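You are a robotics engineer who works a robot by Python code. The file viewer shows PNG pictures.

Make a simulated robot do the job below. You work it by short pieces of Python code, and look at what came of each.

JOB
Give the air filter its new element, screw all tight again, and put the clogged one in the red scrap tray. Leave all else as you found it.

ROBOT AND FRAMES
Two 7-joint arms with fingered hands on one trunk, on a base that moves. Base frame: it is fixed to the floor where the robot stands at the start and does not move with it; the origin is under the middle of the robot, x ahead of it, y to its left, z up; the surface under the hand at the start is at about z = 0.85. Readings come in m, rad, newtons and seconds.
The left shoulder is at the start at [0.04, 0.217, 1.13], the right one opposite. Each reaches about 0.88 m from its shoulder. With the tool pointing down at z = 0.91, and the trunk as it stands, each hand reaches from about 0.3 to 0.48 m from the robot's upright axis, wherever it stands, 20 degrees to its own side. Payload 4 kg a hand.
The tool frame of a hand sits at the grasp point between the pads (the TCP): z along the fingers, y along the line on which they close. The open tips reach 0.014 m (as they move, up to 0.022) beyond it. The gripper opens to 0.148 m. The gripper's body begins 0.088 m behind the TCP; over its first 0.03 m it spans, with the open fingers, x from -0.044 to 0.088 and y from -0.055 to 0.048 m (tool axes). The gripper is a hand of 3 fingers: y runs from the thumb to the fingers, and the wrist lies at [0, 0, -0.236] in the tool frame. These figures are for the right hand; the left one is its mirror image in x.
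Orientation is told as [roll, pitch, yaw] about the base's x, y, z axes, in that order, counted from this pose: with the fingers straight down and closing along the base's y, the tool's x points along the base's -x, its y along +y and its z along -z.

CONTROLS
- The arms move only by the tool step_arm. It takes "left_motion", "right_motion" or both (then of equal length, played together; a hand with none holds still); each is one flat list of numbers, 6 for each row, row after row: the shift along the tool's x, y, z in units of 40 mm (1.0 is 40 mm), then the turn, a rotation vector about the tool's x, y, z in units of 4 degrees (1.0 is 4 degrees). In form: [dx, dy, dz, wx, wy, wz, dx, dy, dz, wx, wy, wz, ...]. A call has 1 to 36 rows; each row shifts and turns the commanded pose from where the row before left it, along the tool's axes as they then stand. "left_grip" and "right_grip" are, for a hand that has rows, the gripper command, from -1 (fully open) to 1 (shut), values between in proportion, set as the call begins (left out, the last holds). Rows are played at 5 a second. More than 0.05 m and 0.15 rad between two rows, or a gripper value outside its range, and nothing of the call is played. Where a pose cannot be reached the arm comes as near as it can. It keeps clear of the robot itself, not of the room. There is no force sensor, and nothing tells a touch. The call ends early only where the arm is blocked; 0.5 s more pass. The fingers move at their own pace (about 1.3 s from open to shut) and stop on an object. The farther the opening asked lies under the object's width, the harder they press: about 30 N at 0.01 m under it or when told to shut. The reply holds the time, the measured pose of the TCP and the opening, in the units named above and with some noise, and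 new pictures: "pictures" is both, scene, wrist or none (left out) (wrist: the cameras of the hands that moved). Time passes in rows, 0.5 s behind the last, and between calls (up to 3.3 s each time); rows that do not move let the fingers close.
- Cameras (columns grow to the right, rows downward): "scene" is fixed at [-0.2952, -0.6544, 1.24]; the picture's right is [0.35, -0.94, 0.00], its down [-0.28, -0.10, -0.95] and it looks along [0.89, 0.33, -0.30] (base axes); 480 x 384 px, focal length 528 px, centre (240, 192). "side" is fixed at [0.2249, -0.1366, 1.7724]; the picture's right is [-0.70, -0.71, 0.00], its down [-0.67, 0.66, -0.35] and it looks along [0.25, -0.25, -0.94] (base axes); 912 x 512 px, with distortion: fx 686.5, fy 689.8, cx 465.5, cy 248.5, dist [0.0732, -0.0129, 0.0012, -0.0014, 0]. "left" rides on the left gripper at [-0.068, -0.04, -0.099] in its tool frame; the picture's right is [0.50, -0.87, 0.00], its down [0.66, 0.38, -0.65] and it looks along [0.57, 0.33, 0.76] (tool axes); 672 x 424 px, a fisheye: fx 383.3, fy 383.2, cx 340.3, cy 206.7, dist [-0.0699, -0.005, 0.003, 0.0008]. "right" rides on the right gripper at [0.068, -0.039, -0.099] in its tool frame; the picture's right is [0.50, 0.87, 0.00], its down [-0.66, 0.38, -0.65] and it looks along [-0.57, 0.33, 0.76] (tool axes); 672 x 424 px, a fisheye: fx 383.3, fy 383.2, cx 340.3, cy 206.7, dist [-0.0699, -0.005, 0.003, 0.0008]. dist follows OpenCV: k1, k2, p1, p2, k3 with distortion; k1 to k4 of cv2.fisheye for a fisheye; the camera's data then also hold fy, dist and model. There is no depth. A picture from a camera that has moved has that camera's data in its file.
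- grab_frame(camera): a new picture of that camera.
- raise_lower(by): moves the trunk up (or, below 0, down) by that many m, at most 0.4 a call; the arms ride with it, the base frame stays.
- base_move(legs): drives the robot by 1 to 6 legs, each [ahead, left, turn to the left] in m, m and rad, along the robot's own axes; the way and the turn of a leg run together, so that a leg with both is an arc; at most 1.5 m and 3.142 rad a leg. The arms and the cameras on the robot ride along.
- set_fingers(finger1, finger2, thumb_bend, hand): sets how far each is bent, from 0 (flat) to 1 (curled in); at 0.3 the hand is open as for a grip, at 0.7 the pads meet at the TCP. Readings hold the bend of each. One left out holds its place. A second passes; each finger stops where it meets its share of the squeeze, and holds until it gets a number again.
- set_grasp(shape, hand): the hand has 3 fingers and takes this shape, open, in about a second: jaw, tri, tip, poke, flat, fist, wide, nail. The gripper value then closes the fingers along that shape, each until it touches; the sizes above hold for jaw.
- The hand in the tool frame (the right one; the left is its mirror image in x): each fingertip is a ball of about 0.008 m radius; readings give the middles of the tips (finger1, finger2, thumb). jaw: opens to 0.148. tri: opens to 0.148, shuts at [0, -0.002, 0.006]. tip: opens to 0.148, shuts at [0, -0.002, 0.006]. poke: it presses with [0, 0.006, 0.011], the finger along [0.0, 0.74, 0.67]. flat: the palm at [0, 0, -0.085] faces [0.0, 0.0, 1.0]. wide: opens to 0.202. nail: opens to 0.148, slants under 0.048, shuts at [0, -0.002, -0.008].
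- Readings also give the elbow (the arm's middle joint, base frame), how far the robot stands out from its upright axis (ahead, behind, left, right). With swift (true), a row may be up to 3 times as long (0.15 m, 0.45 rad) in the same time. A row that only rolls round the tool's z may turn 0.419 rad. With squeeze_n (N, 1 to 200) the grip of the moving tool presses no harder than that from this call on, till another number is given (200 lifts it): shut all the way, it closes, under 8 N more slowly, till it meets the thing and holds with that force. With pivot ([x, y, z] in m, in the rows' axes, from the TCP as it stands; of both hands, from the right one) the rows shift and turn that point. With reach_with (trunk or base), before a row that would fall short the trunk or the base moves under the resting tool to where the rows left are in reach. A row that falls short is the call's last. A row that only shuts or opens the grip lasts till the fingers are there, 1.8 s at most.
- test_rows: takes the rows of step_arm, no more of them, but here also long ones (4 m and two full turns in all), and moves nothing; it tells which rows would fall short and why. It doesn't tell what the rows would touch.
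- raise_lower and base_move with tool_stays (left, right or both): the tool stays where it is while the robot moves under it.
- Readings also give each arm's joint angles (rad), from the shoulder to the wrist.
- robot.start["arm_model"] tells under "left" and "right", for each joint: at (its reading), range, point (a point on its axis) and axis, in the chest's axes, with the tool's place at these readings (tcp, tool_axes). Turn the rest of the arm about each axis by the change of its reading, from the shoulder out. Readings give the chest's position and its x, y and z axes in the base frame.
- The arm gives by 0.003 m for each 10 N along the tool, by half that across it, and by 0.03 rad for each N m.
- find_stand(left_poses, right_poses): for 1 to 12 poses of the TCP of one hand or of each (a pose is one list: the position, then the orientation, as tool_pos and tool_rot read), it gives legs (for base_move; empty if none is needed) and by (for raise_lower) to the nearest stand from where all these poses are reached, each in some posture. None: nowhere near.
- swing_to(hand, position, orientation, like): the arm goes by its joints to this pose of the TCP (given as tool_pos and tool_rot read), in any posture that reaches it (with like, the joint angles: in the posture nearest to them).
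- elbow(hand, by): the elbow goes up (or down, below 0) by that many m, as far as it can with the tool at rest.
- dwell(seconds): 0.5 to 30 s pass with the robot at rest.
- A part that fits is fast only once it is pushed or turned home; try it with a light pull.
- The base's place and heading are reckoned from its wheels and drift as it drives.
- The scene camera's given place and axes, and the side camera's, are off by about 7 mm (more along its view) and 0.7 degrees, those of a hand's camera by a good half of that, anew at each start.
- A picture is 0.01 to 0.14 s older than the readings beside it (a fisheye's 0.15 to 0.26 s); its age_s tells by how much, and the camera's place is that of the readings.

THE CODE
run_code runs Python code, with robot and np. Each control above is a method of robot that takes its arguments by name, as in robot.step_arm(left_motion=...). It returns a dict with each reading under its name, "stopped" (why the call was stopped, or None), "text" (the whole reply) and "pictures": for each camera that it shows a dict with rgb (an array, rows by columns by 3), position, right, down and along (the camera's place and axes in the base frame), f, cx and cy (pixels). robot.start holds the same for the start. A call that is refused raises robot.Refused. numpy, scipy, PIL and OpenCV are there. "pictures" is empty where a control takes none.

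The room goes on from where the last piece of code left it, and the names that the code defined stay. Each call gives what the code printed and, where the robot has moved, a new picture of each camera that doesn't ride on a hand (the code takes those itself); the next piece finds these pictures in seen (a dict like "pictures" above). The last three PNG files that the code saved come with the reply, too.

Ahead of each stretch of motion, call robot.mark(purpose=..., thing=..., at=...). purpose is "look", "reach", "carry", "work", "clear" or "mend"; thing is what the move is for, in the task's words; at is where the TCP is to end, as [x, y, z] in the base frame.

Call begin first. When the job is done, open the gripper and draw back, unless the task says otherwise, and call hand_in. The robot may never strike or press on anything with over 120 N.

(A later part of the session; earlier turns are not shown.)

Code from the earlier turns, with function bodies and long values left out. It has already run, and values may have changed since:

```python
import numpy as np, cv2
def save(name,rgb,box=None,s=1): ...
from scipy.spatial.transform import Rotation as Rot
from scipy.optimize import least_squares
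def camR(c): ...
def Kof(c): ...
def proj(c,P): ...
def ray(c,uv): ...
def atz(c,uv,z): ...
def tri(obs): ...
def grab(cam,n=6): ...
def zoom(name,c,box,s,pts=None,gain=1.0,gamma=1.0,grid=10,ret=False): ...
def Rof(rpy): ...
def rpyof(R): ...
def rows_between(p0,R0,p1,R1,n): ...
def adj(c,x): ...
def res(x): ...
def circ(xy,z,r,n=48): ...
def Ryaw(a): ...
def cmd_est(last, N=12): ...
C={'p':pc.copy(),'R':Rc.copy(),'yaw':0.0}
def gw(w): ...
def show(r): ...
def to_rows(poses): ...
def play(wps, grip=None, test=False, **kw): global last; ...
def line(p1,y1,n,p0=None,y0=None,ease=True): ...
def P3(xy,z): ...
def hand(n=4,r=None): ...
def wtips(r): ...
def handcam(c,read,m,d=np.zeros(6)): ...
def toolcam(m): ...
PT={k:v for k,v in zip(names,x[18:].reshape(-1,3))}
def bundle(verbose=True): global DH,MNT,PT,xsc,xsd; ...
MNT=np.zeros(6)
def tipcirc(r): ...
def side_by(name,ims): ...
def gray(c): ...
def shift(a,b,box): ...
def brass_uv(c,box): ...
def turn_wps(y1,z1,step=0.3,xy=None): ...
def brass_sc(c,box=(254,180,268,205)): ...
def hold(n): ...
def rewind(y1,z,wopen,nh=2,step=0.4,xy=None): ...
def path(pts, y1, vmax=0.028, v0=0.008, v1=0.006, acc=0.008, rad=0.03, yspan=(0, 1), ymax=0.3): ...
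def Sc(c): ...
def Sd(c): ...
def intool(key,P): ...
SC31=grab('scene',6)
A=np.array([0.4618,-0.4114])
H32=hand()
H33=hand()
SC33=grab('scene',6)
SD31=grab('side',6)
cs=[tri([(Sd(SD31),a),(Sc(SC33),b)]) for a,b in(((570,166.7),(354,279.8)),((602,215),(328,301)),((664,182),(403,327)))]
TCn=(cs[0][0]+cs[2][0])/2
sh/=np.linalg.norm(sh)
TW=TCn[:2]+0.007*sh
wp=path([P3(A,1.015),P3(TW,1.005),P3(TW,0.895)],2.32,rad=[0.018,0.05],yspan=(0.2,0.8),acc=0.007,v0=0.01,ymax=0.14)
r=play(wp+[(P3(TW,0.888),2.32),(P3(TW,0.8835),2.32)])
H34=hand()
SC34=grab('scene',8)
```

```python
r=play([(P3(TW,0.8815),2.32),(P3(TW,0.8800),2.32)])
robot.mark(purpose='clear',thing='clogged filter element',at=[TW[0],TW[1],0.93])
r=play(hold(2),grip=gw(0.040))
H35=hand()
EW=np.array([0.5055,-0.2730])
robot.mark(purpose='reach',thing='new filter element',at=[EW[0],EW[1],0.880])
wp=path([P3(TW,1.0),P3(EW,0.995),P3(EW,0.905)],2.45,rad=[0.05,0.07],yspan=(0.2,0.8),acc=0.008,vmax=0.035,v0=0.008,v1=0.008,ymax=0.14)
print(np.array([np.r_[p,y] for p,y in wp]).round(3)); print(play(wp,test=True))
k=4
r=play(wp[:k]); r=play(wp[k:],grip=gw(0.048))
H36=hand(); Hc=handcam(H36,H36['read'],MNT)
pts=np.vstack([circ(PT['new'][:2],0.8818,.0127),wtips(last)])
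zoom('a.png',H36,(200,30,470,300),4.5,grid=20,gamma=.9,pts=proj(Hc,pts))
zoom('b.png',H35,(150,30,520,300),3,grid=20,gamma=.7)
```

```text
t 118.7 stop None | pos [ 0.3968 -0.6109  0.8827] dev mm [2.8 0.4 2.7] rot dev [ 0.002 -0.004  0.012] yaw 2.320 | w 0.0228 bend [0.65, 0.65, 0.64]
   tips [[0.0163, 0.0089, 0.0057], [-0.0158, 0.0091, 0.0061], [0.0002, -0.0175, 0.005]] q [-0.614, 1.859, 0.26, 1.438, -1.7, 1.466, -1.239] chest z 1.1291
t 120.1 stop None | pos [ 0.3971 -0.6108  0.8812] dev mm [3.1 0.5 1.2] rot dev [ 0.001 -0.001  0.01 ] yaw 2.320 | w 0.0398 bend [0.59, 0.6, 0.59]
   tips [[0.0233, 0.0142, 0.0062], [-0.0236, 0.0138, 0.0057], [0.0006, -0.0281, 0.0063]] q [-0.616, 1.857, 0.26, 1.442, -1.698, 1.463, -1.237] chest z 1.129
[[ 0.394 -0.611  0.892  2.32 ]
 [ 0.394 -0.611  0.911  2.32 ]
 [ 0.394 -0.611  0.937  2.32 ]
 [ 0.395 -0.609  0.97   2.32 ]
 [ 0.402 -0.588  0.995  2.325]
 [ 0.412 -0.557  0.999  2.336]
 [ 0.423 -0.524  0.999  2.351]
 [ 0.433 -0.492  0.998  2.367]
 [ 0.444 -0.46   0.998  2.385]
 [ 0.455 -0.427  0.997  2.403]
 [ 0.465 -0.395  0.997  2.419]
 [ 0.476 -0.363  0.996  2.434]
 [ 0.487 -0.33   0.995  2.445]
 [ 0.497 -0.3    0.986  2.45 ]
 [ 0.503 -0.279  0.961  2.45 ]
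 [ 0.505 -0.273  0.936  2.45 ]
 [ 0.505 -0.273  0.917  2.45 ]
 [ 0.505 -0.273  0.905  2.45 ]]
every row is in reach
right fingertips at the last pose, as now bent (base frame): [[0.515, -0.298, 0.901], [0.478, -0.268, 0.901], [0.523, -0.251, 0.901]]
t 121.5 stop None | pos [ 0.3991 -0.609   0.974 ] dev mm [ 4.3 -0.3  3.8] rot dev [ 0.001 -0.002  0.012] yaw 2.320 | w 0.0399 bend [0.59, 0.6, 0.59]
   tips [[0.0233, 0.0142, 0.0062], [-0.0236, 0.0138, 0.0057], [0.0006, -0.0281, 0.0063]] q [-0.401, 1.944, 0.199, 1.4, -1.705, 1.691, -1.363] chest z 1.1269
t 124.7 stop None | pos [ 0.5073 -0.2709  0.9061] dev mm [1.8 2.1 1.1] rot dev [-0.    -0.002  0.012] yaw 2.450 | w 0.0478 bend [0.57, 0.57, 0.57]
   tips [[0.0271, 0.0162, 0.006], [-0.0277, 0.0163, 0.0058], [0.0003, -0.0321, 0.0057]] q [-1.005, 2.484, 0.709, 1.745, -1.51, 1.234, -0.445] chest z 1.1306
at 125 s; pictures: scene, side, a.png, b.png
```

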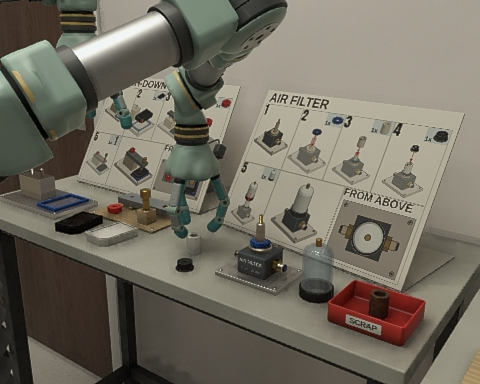

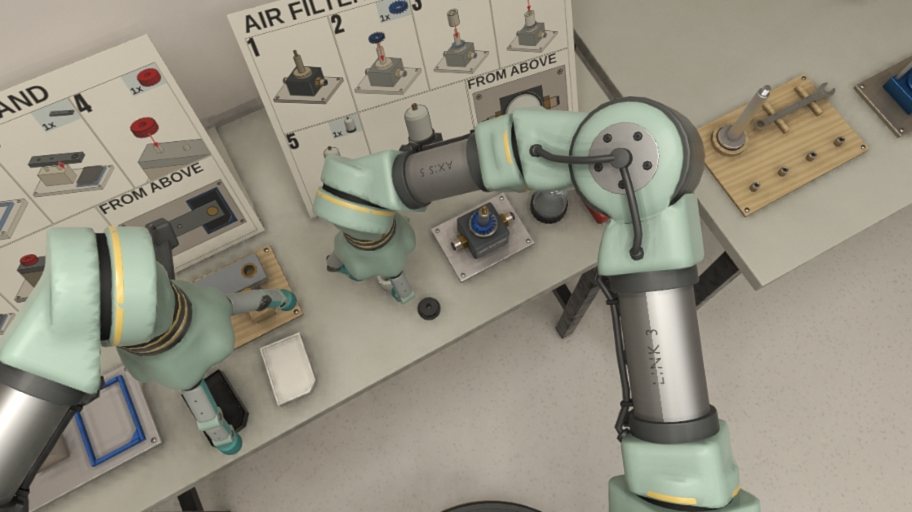

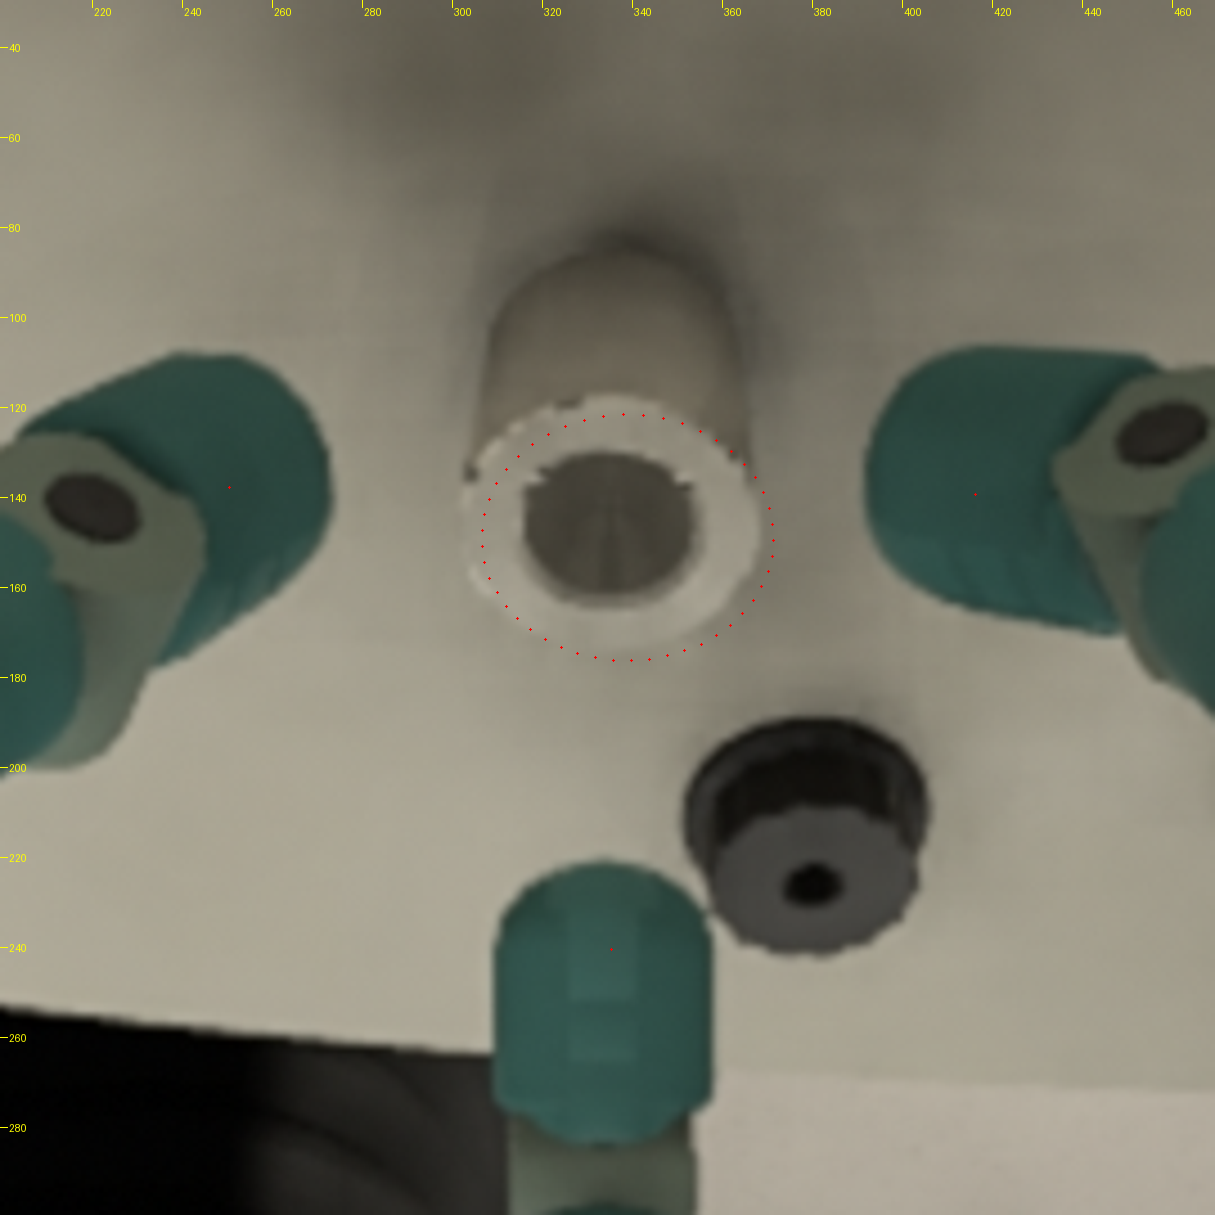

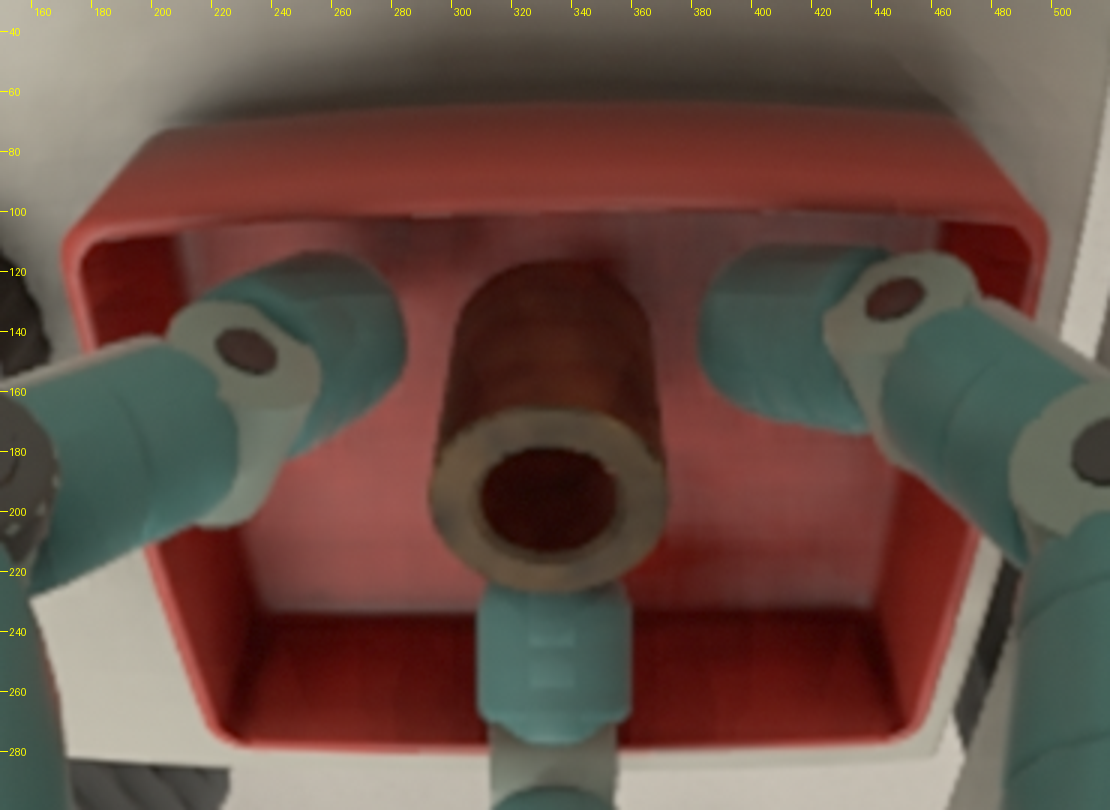

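```python
def tool_at(uv,z):
    tc=toolcam(MNT); d=ray(tc,uv)[0]; return tc['position']+d*(z-tc['position'][2])/d[2]
q=tool_at((334.7,144.7),0.0246); off=C['R']@q; print(q.round(4),off.round(4))
print('old element when held',tool_at((331.8,191.3),-0.0015).round(4))
EW2=C['p'][:2]+off[:2]*0.7
r=play(line(P3(EW2,0.8790),2.45,4),grip=gw(0.040))
H37=hand()
zoom('a.png',H37,(200,30,470,300),4.5,grid=20,gamma=.9)
```

```text
[ 0.0013 -0.0007  0.0246] [ 0.0014 -0.0003 -0.0246]
old element when held [-0.0011 -0.0001 -0.0015]
t 126.0 stop None | pos [ 0.506  -0.271   0.8804] dev mm [-0.5  2.2  1.4] rot dev [-0.    -0.002  0.012] yaw 2.450 | w 0.0404 bend [0.6, 0.6, 0.59]
   tips [[0.0242, 0.014, 0.0065], [-0.0233, 0.0132, 0.0055], [-0.0011, -0.028, 0.0058]] q [-1.063, 2.477, 0.714, 1.747, -1.548, 1.192, -0.407] chest z 1.1282
at 126 s; pictures: scene, side, a.png
```

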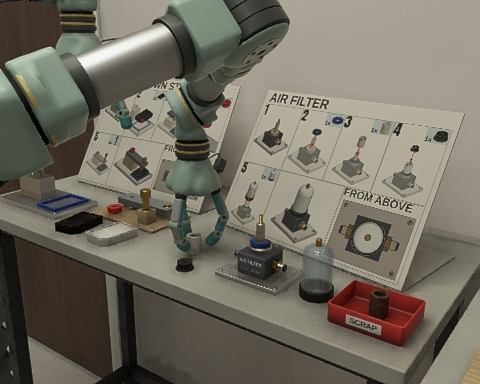

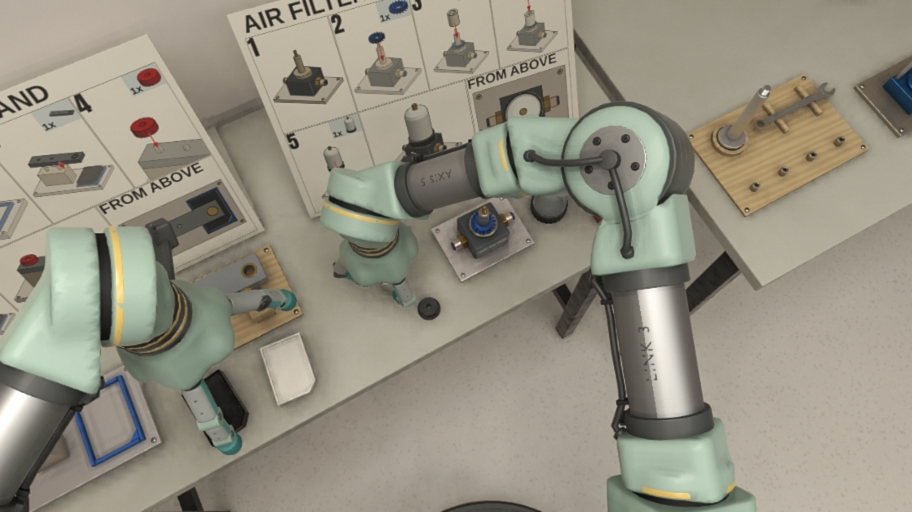

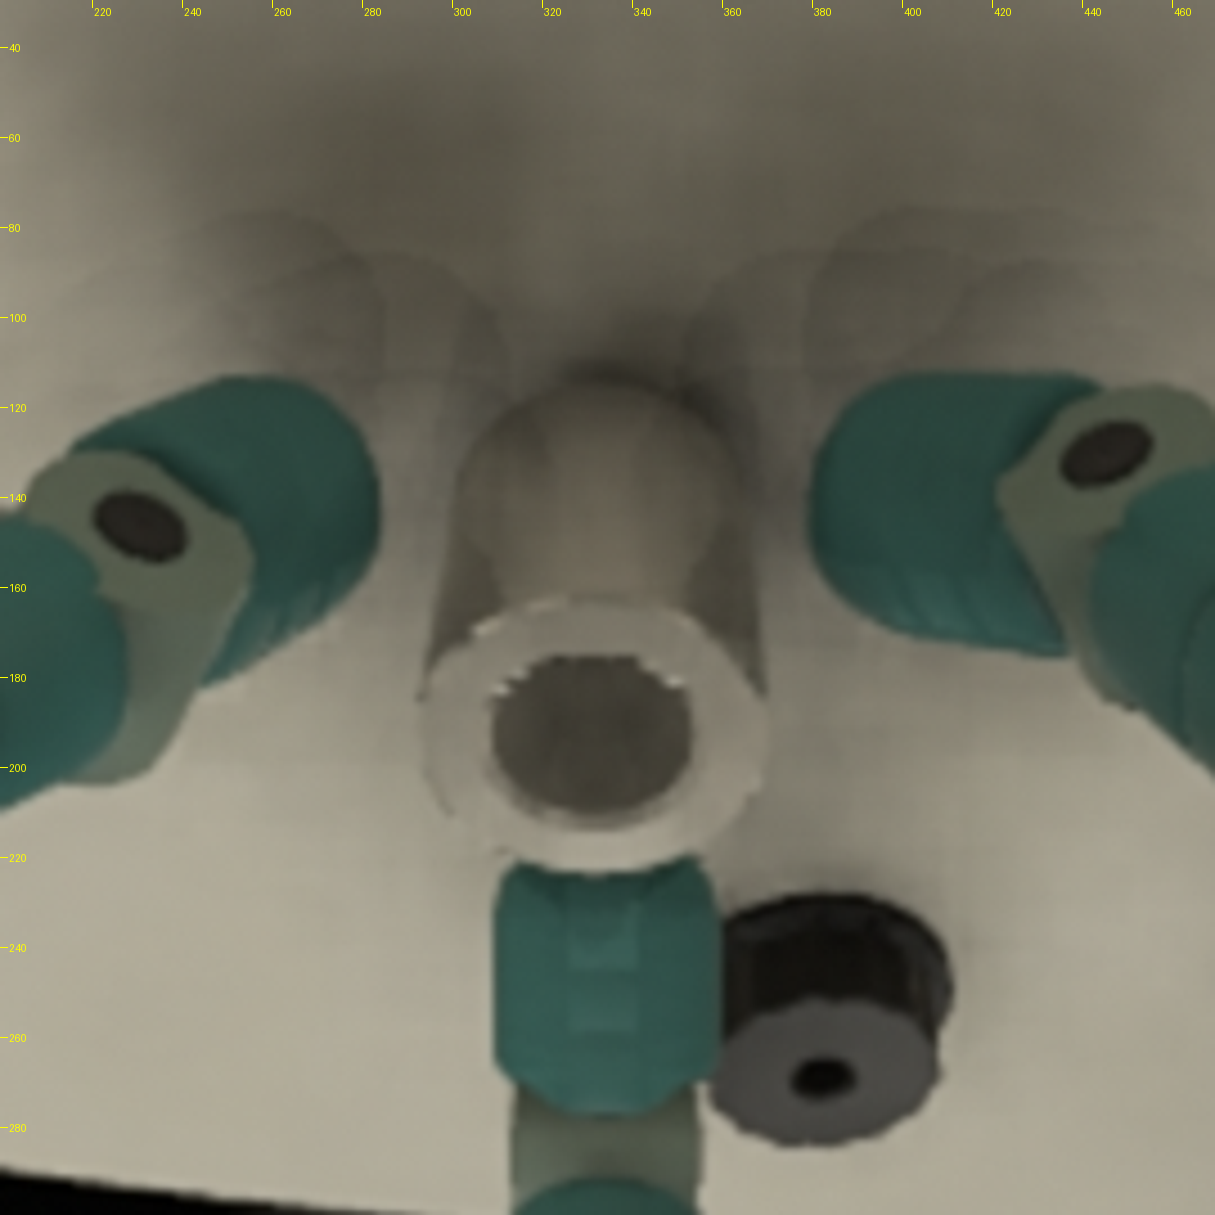

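```python
r=play(hold(1),grip=1.0,squeeze_n=12); tipcirc(r)
H38=hand()
A=np.array([0.4615,-0.4120])
robot.mark(purpose='carry',thing='new filter element',at=[A[0],A[1],0.9425])
wp=path([P3(C['p'],1.0),P3(A,1.005),P3(A,0.989)],2.45,rad=[0.06,0.014],acc=0.006,v0=0.007,v1=0.004)
print(np.array([p for p,y in wp]).round(3))
r=play(wp)
H39=hand(); SC39=grab('scene',8); SD39=grab('side',6)
side_by('a.png',[zoom('',h,(250,20,420,260),4,gamma=.7,ret=True,grid=20) for h in(H38,H39)])
zoom('b.png',SC39,(230,175,290,265),12,gamma=.7)
```

```text
t 127.4 stop None | pos [ 0.506  -0.2712  0.8804] dev mm [-0.5  2.   1.4] rot dev [-0.    -0.002  0.012] yaw 2.450 | w 0.0233 bend [0.65, 0.65, 0.64]
   tips [[0.0148, 0.0089, 0.0053], [-0.0158, 0.0084, 0.0049], [-0.0001, -0.0187, 0.0049]] q [-1.061, 2.477, 0.714, 1.747, -1.548, 1.192, -0.407] chest z 1.1282
   tip circle centre (tool mm) [-0.3 -0.7] r 18.0 world [ 0.5062 -0.2704  0.8754]
[[ 0.507 -0.273  0.888]
 [ 0.507 -0.273  0.903]
 [ 0.507 -0.273  0.922]
 [ 0.506 -0.273  0.947]
 [ 0.505 -0.279  0.972]
 [ 0.499 -0.295  0.992]
 [ 0.492 -0.318  1.001]
 [ 0.484 -0.343  1.003]
 [ 0.476 -0.368  1.003]
 [ 0.469 -0.389  1.004]
 [ 0.464 -0.405  1.004]
 [ 0.462 -0.412  0.995]
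 [ 0.462 -0.412  0.989]]
t 130.5 stop None | pos [ 0.4609 -0.4118  0.9899] dev mm [-0.6  0.2  0.9] rot dev [-0.    -0.002  0.012] yaw 2.450 | w 0.0241 bend [0.65, 0.65, 0.63]
   tips [[0.0148, 0.0089, 0.0053], [-0.0158, 0.0084, 0.0049], [0.0001, -0.0182, 0.0052]] q [-0.653, 2.203, 0.52, 1.724, -1.553, 1.527, -0.89] chest z 1.1285
at 130 s; pictures: scene, side, a.png, b.png
```

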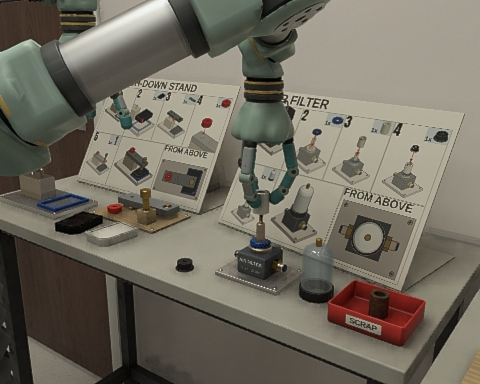

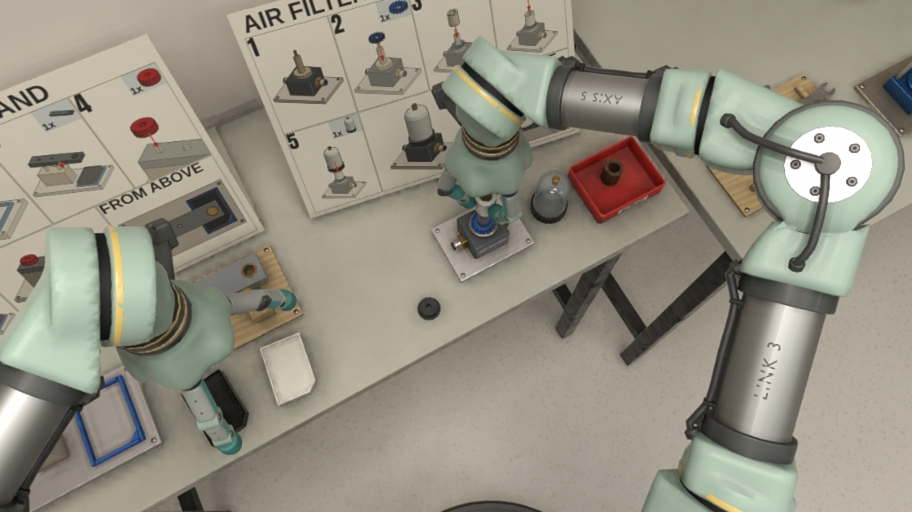

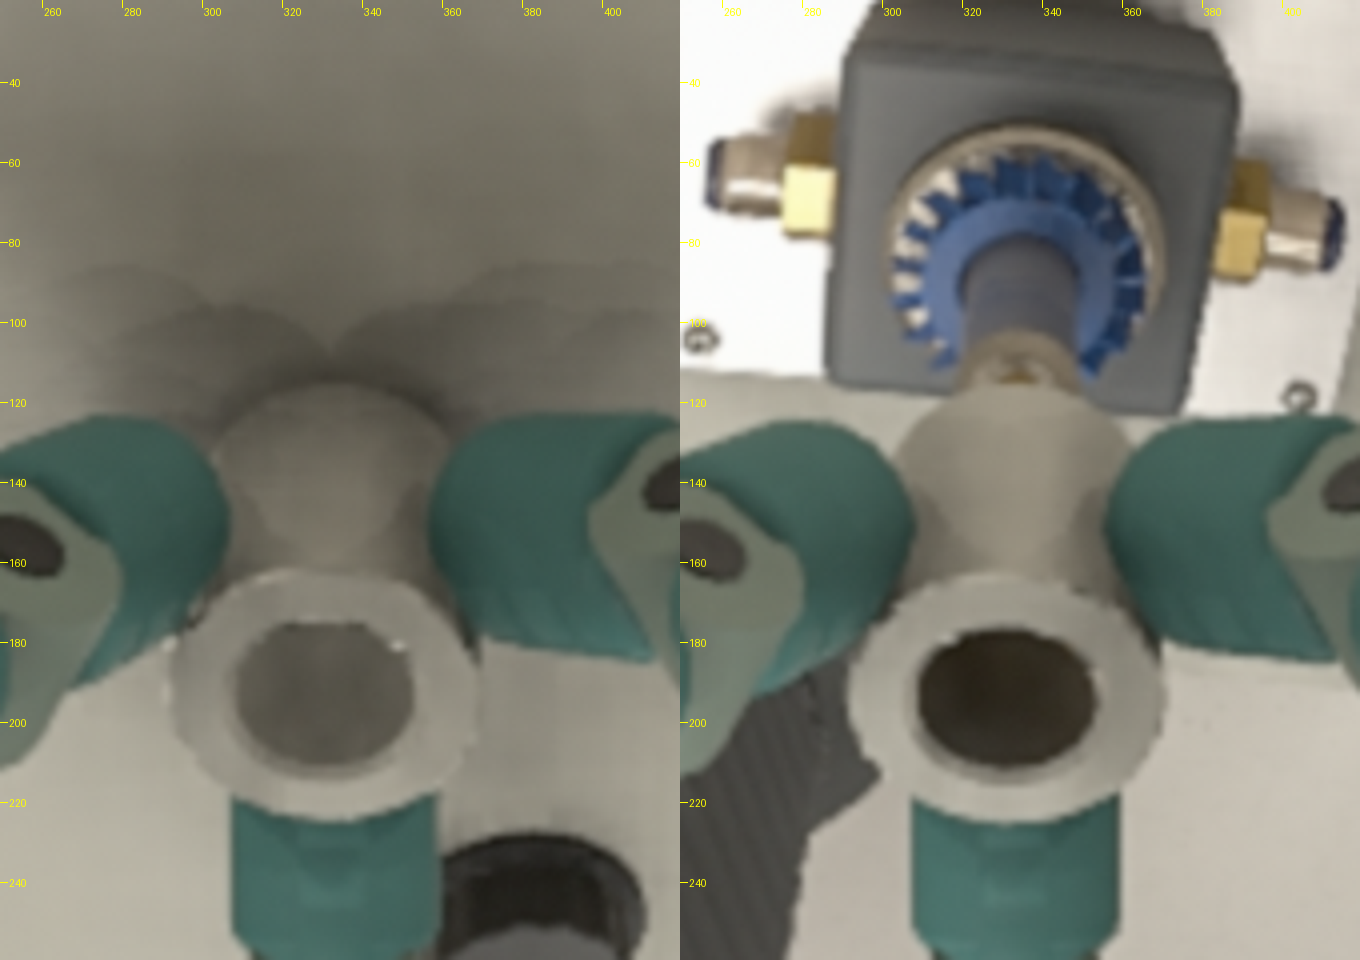

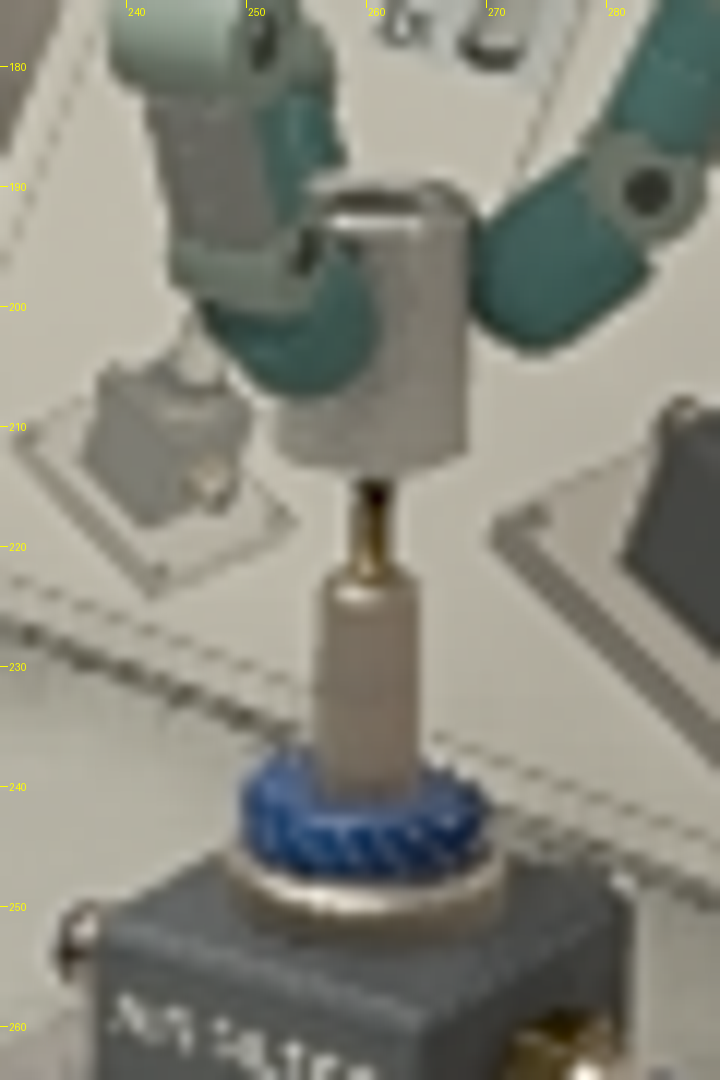

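```python
zoom('a.png',H39,(215,0,455,200),5.5,gamma=1.0,grid=10)
zoom('b.png',H33,(215,0,455,200),5.5,gamma=1.0,grid=10)
zoom('c.png',SD39,(455,180,515,245),14,gamma=.8)
```

```text
at 130 s; pictures: a.png, b.png, c.png
```

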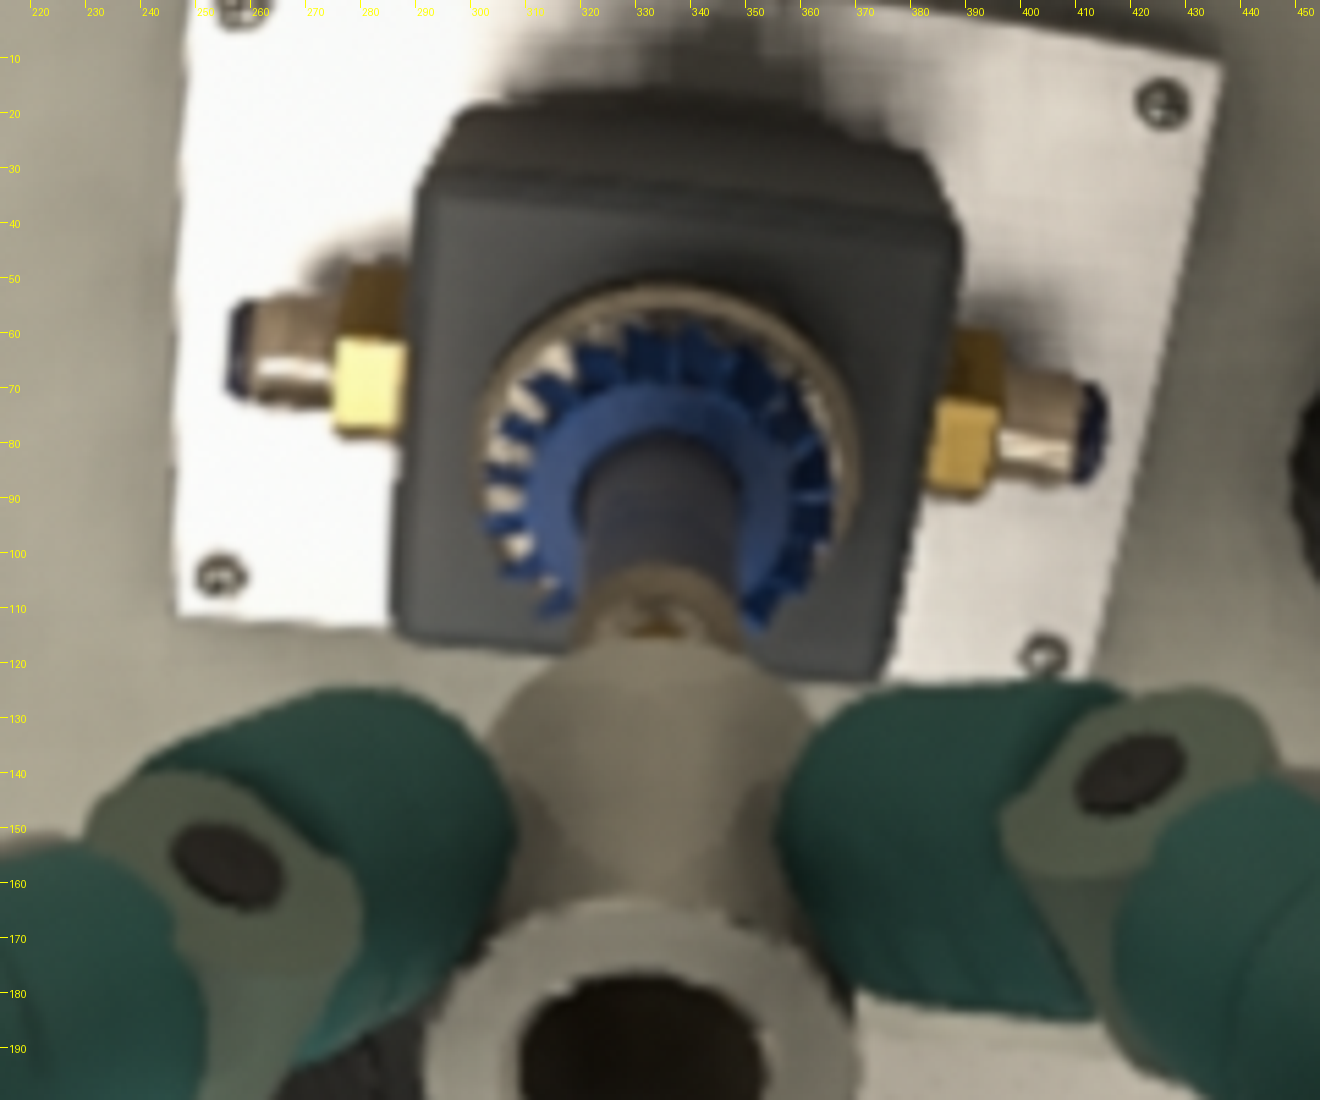

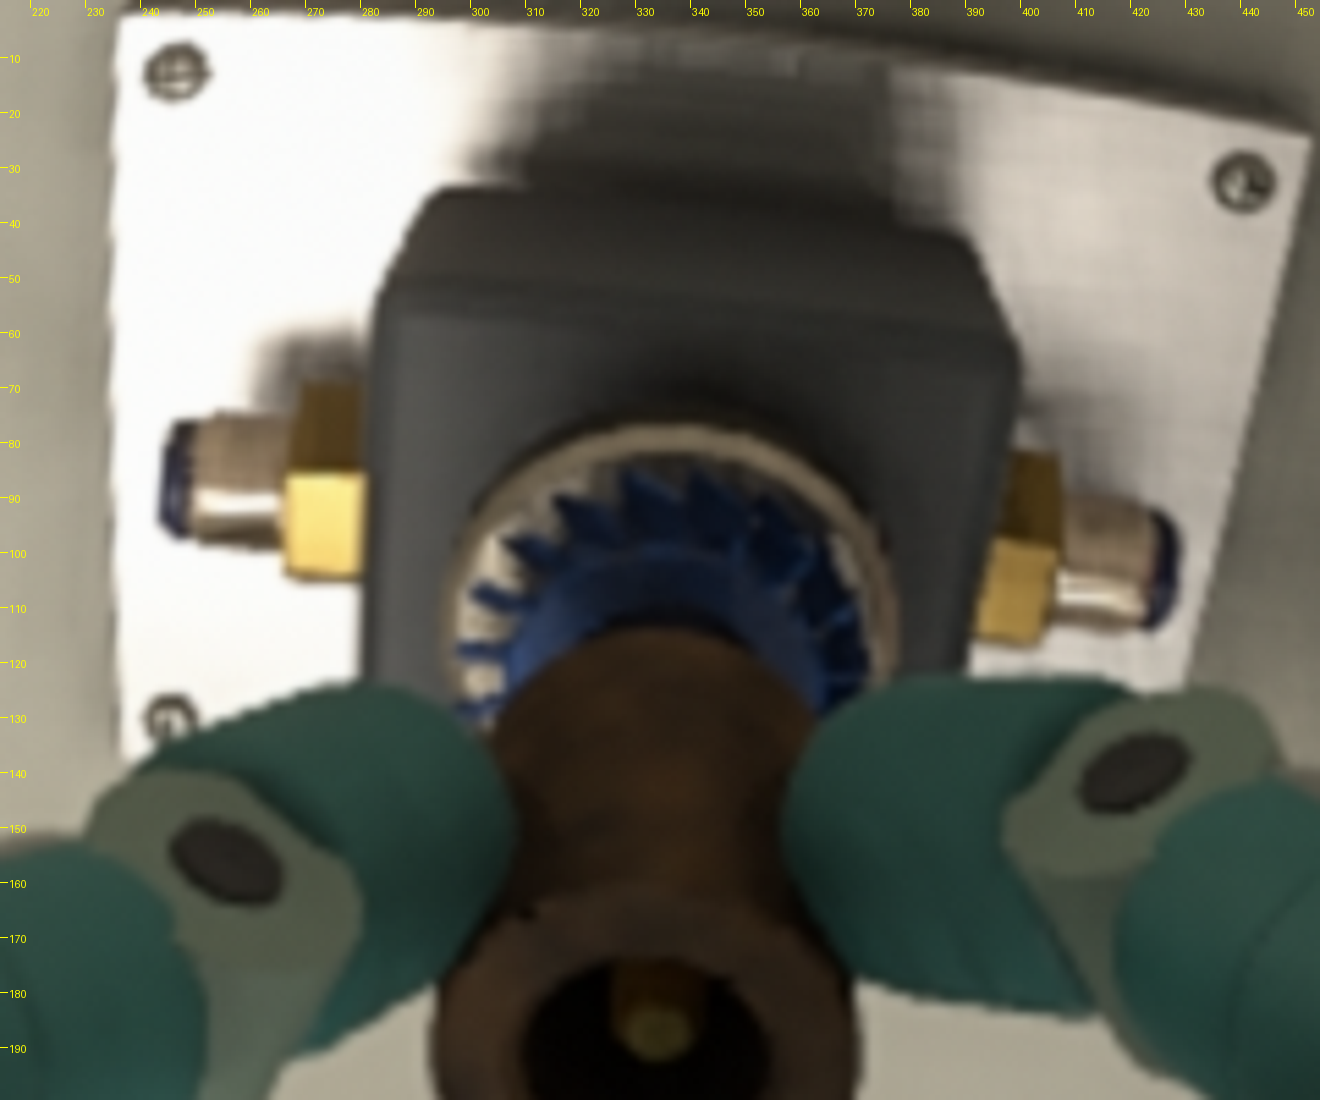

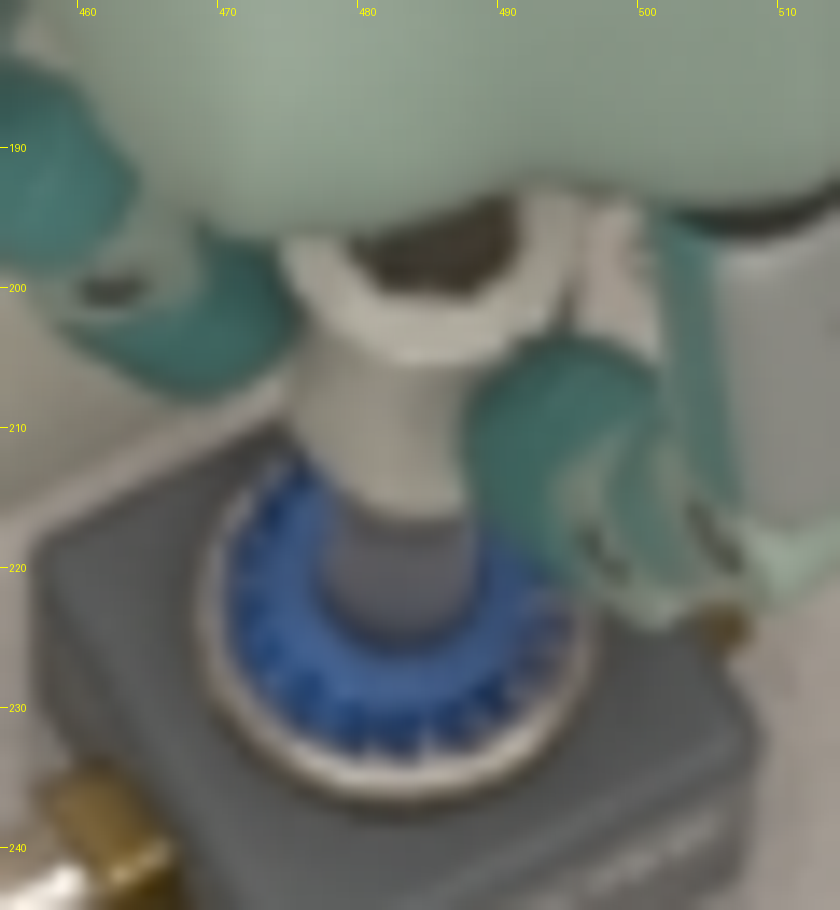

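```python
def z2(X,Y,box=(215,0),s=5.5): return (box[0]+X/s-.5,box[1]+Y/s-.5)
def pnp(h,o,srot=0.002):
    def f(d):
        c=handcam(h,h['read'],MNT,d); return np.concatenate([(proj(c,PT[k])[0]-uv)/0.4 for k,uv in o.items()]+[d[:3]/0.003,d[3:]/srot])
    s=least_squares(f,np.zeros(6),x_scale=.001); d=s.x
    p=np.array(h['read']['right_tool_pos'])+d[:3]; R=Rot.from_rotvec(d[3:]).as_matrix()@Rof(h['read']['right_tool_rot'])
    return p,R,d,np.abs(s.fun[:2*len(o)]).max()*.4
p33,R33,d,e=pnp(H33,dict(BL=z2(176,71),BR=z2(1244,182),FL=z2(171,720))); print(p33.round(4),d.round(4),e)
p39,R39,d,e=pnp(H39,dict(BR=z2(1163,104),FL=z2(221,577),FR=z2(1044,657))); print(p39.round(4),d.round(4),e)
# in-hand: near bottom rim and top centre
for nm,p,R,top,rim in(('old',p33,R33,(332.2,191.5),(334,113.6)),('new',p39,R39,(331.0,193.5),(333,115.3))):
    t=tool_at(top,-0.0015); b=tool_at(rim,0.0305)-0.0127*np.array([.866,-.5,0]); print(nm,'top',(p+R@t).round(4),'bottom',(p+R@b).round(4))
```

```text
[ 0.4636 -0.4124  0.9564] [ 0.0007 -0.0012 -0.0034  0.0002 -0.0003  0.002 ] 0.5524237015362967
[ 0.4626 -0.4131  0.9924] [ 0.0017 -0.0013  0.0025 -0.0001  0.      0.0003] 0.11560774260516382
old top [ 0.4627 -0.4118  0.9579] bottom [ 0.463  -0.4121  0.9259]
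new top [ 0.4609 -0.4119  0.9939] bottom [ 0.4615 -0.4123  0.9619]
at 130 s; pictures: none, as the robot has not moved
```

```python
H40=hand()
print(H40['position'],H39['position'],H40['age_s'])
def track(h0,uv,h1,r=7,R=14):
    a=gray(h0).astype(np.float32); b=gray(h1).astype(np.float32)
    t=cv2.getRectSubPix(a,(2*r+1,2*r+1),tuple(map(float,uv))); w=cv2.getRectSubPix(b,(2*(r+R)+1,)*2,tuple(map(float,uv)))
    m=cv2.matchTemplate(w,t,cv2.TM_CCOEFF_NORMED); j,i=np.unravel_index(m.argmax(),m.shape)
    f=lambda a,b,c:0.5*(a-c)/(a-2*b+c)
    return (uv[0]+i-R+f(*m[j,i-1:i+2]),uv[1]+j-R+f(*m[j-1:j+2,i]))
o39=dict(BR=z2(1163,104),FL=z2(221,577),FR=z2(1044,657))
o40={k:track(H39,v,H40,r=5) for k,v in o39.items()}; print(o39,o40)
zoom('a.png',H40,(215,0,455,240),5,gamma=1.0,grid=10,pts=list(o40.values()))
p40,R40,d,e=pnp(H40,o40); print(p40.round(4),d.round(4),e)
t=tool_at((331.0,193.5),-0.0015); b=tool_at((333,115.3),0.0305)-0.0127*np.array([.866,-.5,0]); print('top',(p40+R40@t).round(4),'bottom',(p40+R40@b).round(4))
```

```text
[ 0.5404 -0.4238  1.0898] [ 0.5404 -0.4238  1.0898] 0.22
{'BR': (425.9545454545455, 18.40909090909091), 'FL': (254.6818181818182, 104.4090909090909), 'FR': (404.3181818181818, 118.95454545454545)} {'BR': (np.float64(425.9427184308456), np.float64(18.42059861115095)), 'FL': (np.float64(254.67198425268924), np.float64(104.41107809255746)), 'FR': (np.float64(404.2797006422823), np.float64(118.95321580984586))}
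[ 0.4626 -0.4131  0.9924] [ 0.0017 -0.0013  0.0025 -0.0001  0.      0.0003] 0.13039220653092798
top [ 0.4609 -0.4119  0.9939] bottom [ 0.4615 -0.4123  0.9619]
at 130 s; pictures: a.png
```

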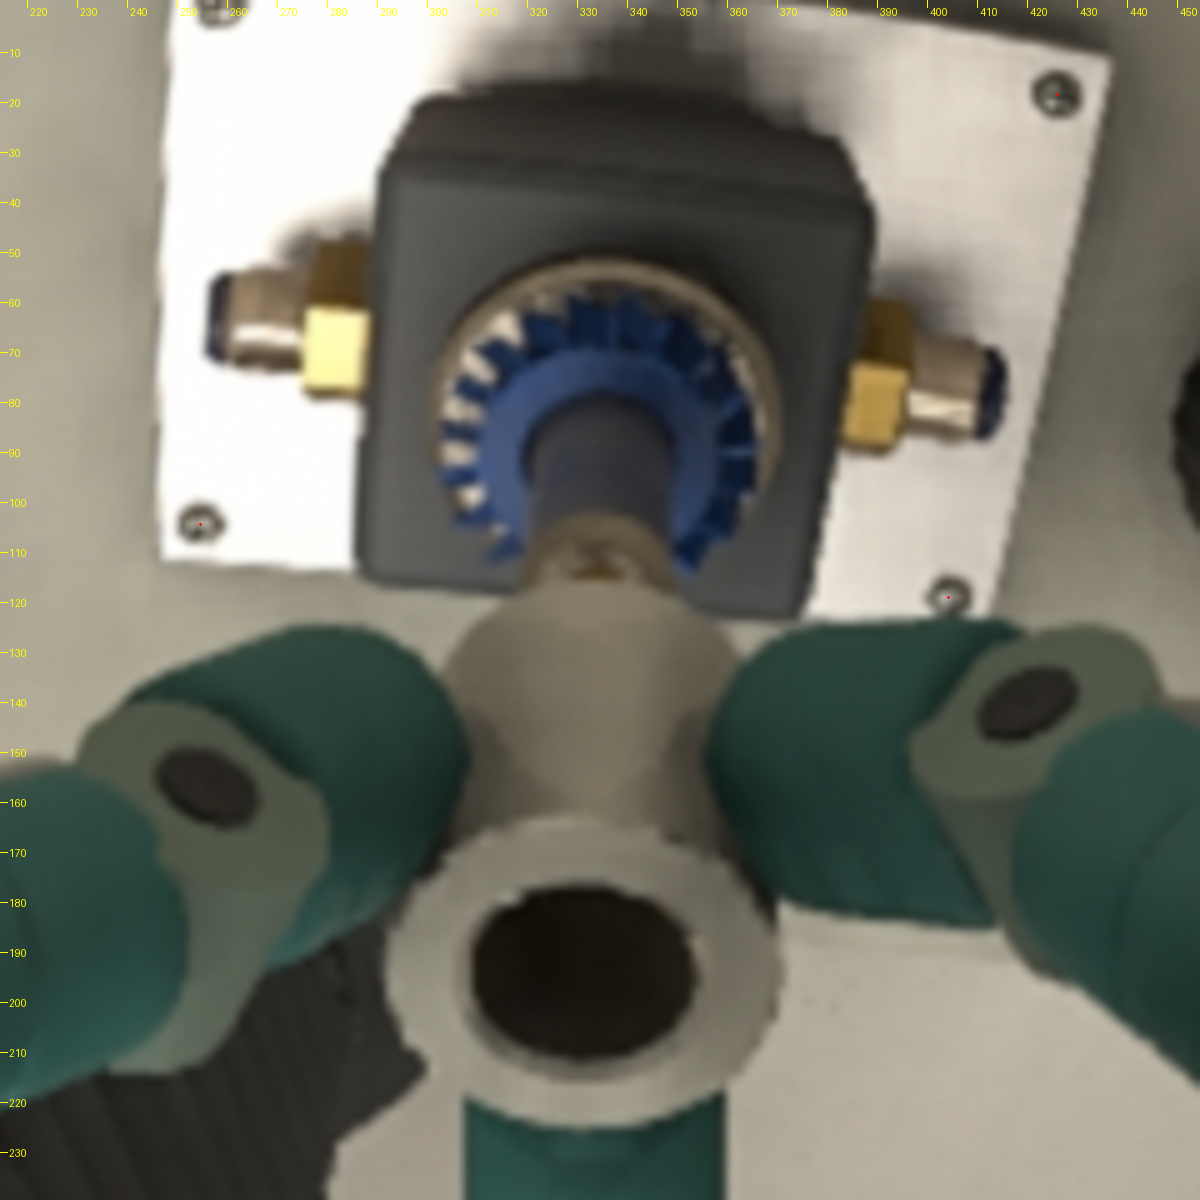

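```python
A=np.array([0.4630,-0.4119])
r=play([(P3(A,z),2.45) for z in(0.984,0.978,0.973,0.969,0.965,0.961,0.959)]+[(P3(A,0.959),2.45)])
H41=hand(); SC41=grab('scene',8)
side_by('a.png',[zoom('',h,(250,50,420,290),4,gamma=.8,ret=True,grid=20) for h in(H33,H41)])
zoom('b.png',SC41,(230,175,290,265),12,gamma=.7)
```

```text
t 132.2 stop None | pos [ 0.4643 -0.412   0.9616] dev mm [ 1.3 -0.1  2.6] rot dev [-0.    -0.002  0.012] yaw 2.450 | w 0.0241 bend [0.65, 0.65, 0.63]
   tips [[0.0148, 0.0089, 0.0053], [-0.0158, 0.0084, 0.0049], [0.0001, -0.0182, 0.0052]] q [-0.723, 2.197, 0.522, 1.733, -1.562, 1.45, -0.845] chest z 1.1299
at 132 s; pictures: scene, side, a.png, b.png
```

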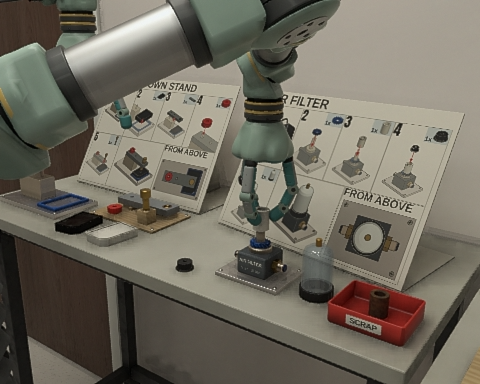

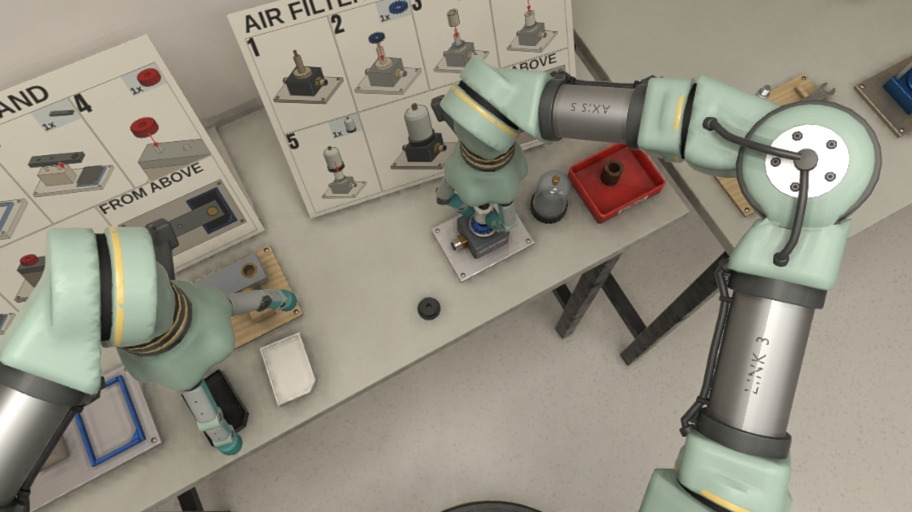

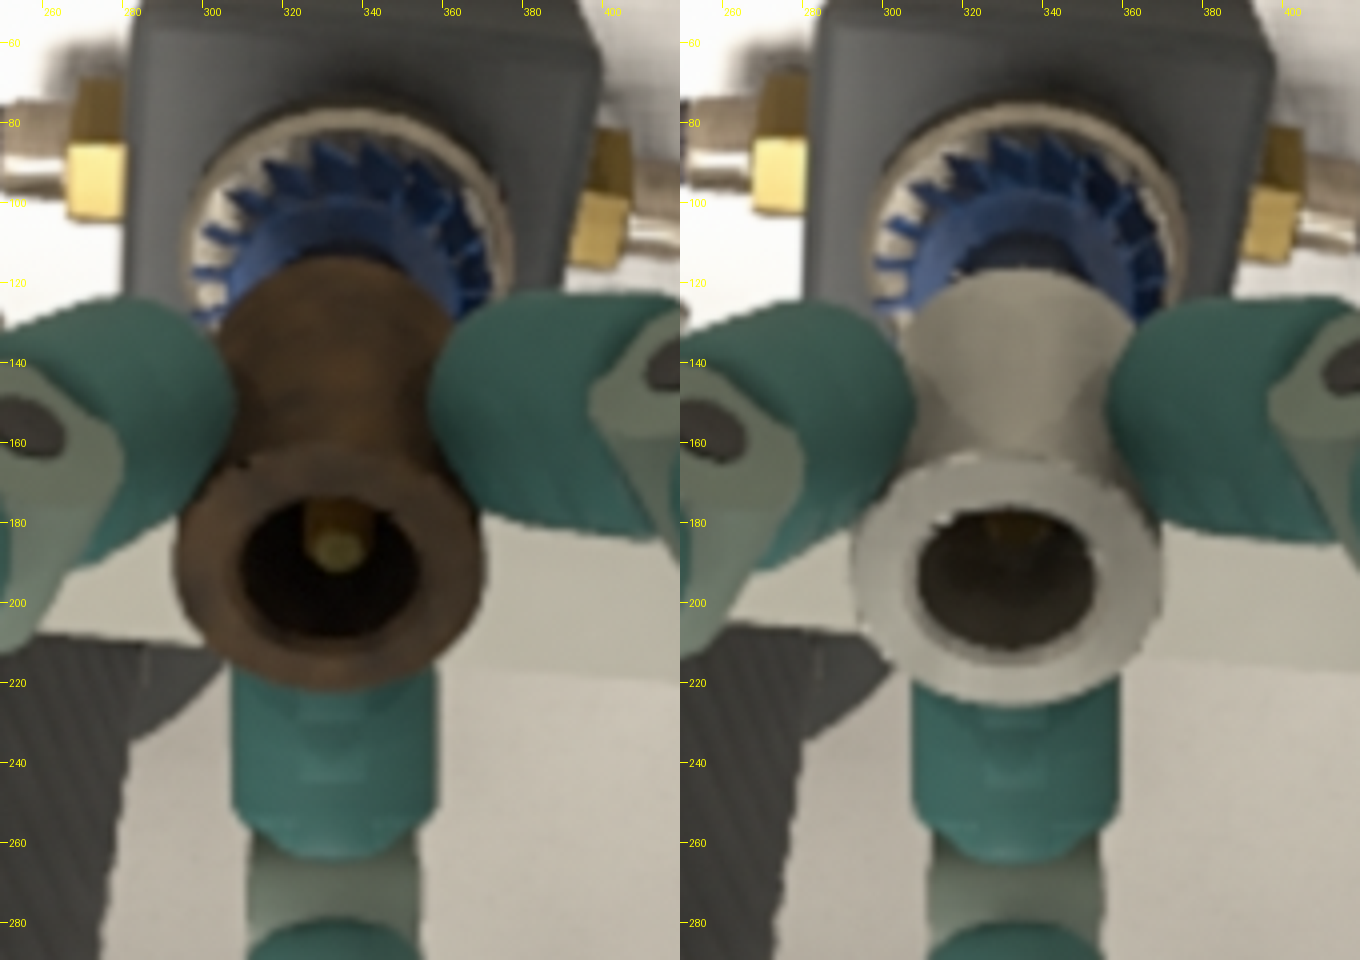

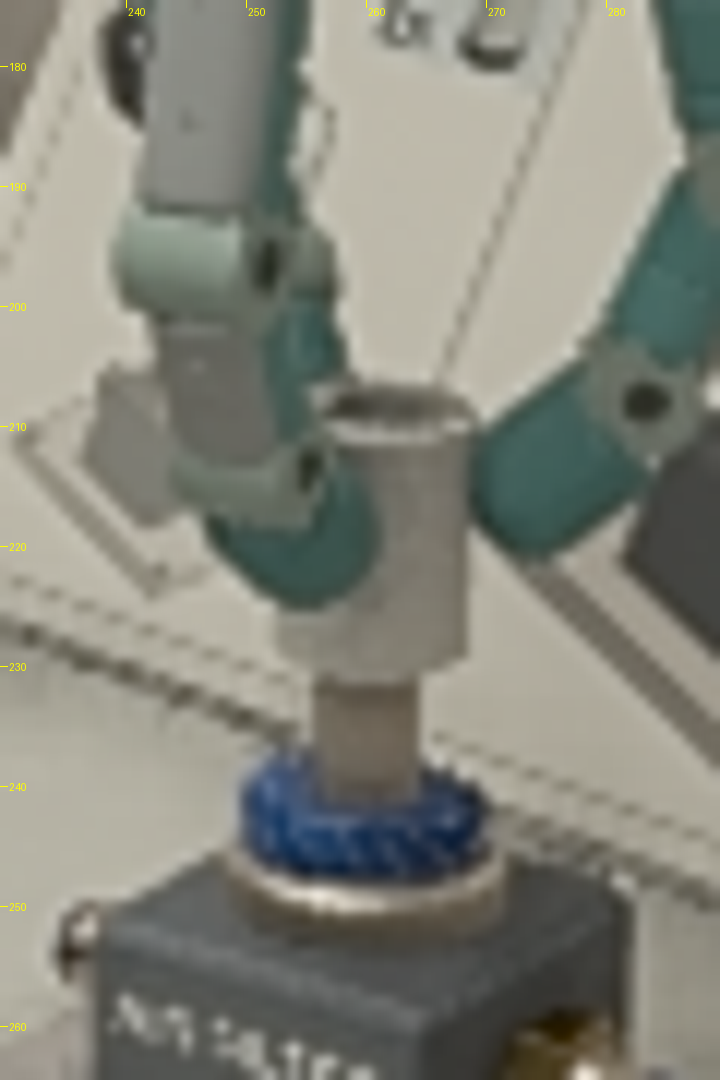

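```python
A=np.array([0.4625,-0.4119])
r=play([(P3(A,z),2.45) for z in(0.954,0.948,0.9435,0.941,0.9393,0.9393)])
H42=hand(); SC42=grab('scene',8)
side_by('a.png',[zoom('',h,(250,50,420,290),4,gamma=.8,ret=True,grid=20) for h in(H32,H42)])
side_by('b.png',[zoom('',s,(230,195,290,265),11,gamma=.7,ret=True) for s in(SC31,SC42)])
```

```text
t 133.6 stop None | pos [ 0.4629 -0.4119  0.942 ] dev mm [0.4 0.  2.7] rot dev [-0.    -0.002  0.012] yaw 2.450 | w 0.0244 bend [0.65, 0.65, 0.63]
   tips [[0.0158, 0.0089, 0.0059], [-0.0159, 0.0096, 0.004], [0.0001, -0.0182, 0.0052]] q [-0.757, 2.19, 0.52, 1.751, -1.574, 1.403, -0.808] chest z 1.1299
at 134 s; pictures: scene, side, a.png, b.png
```

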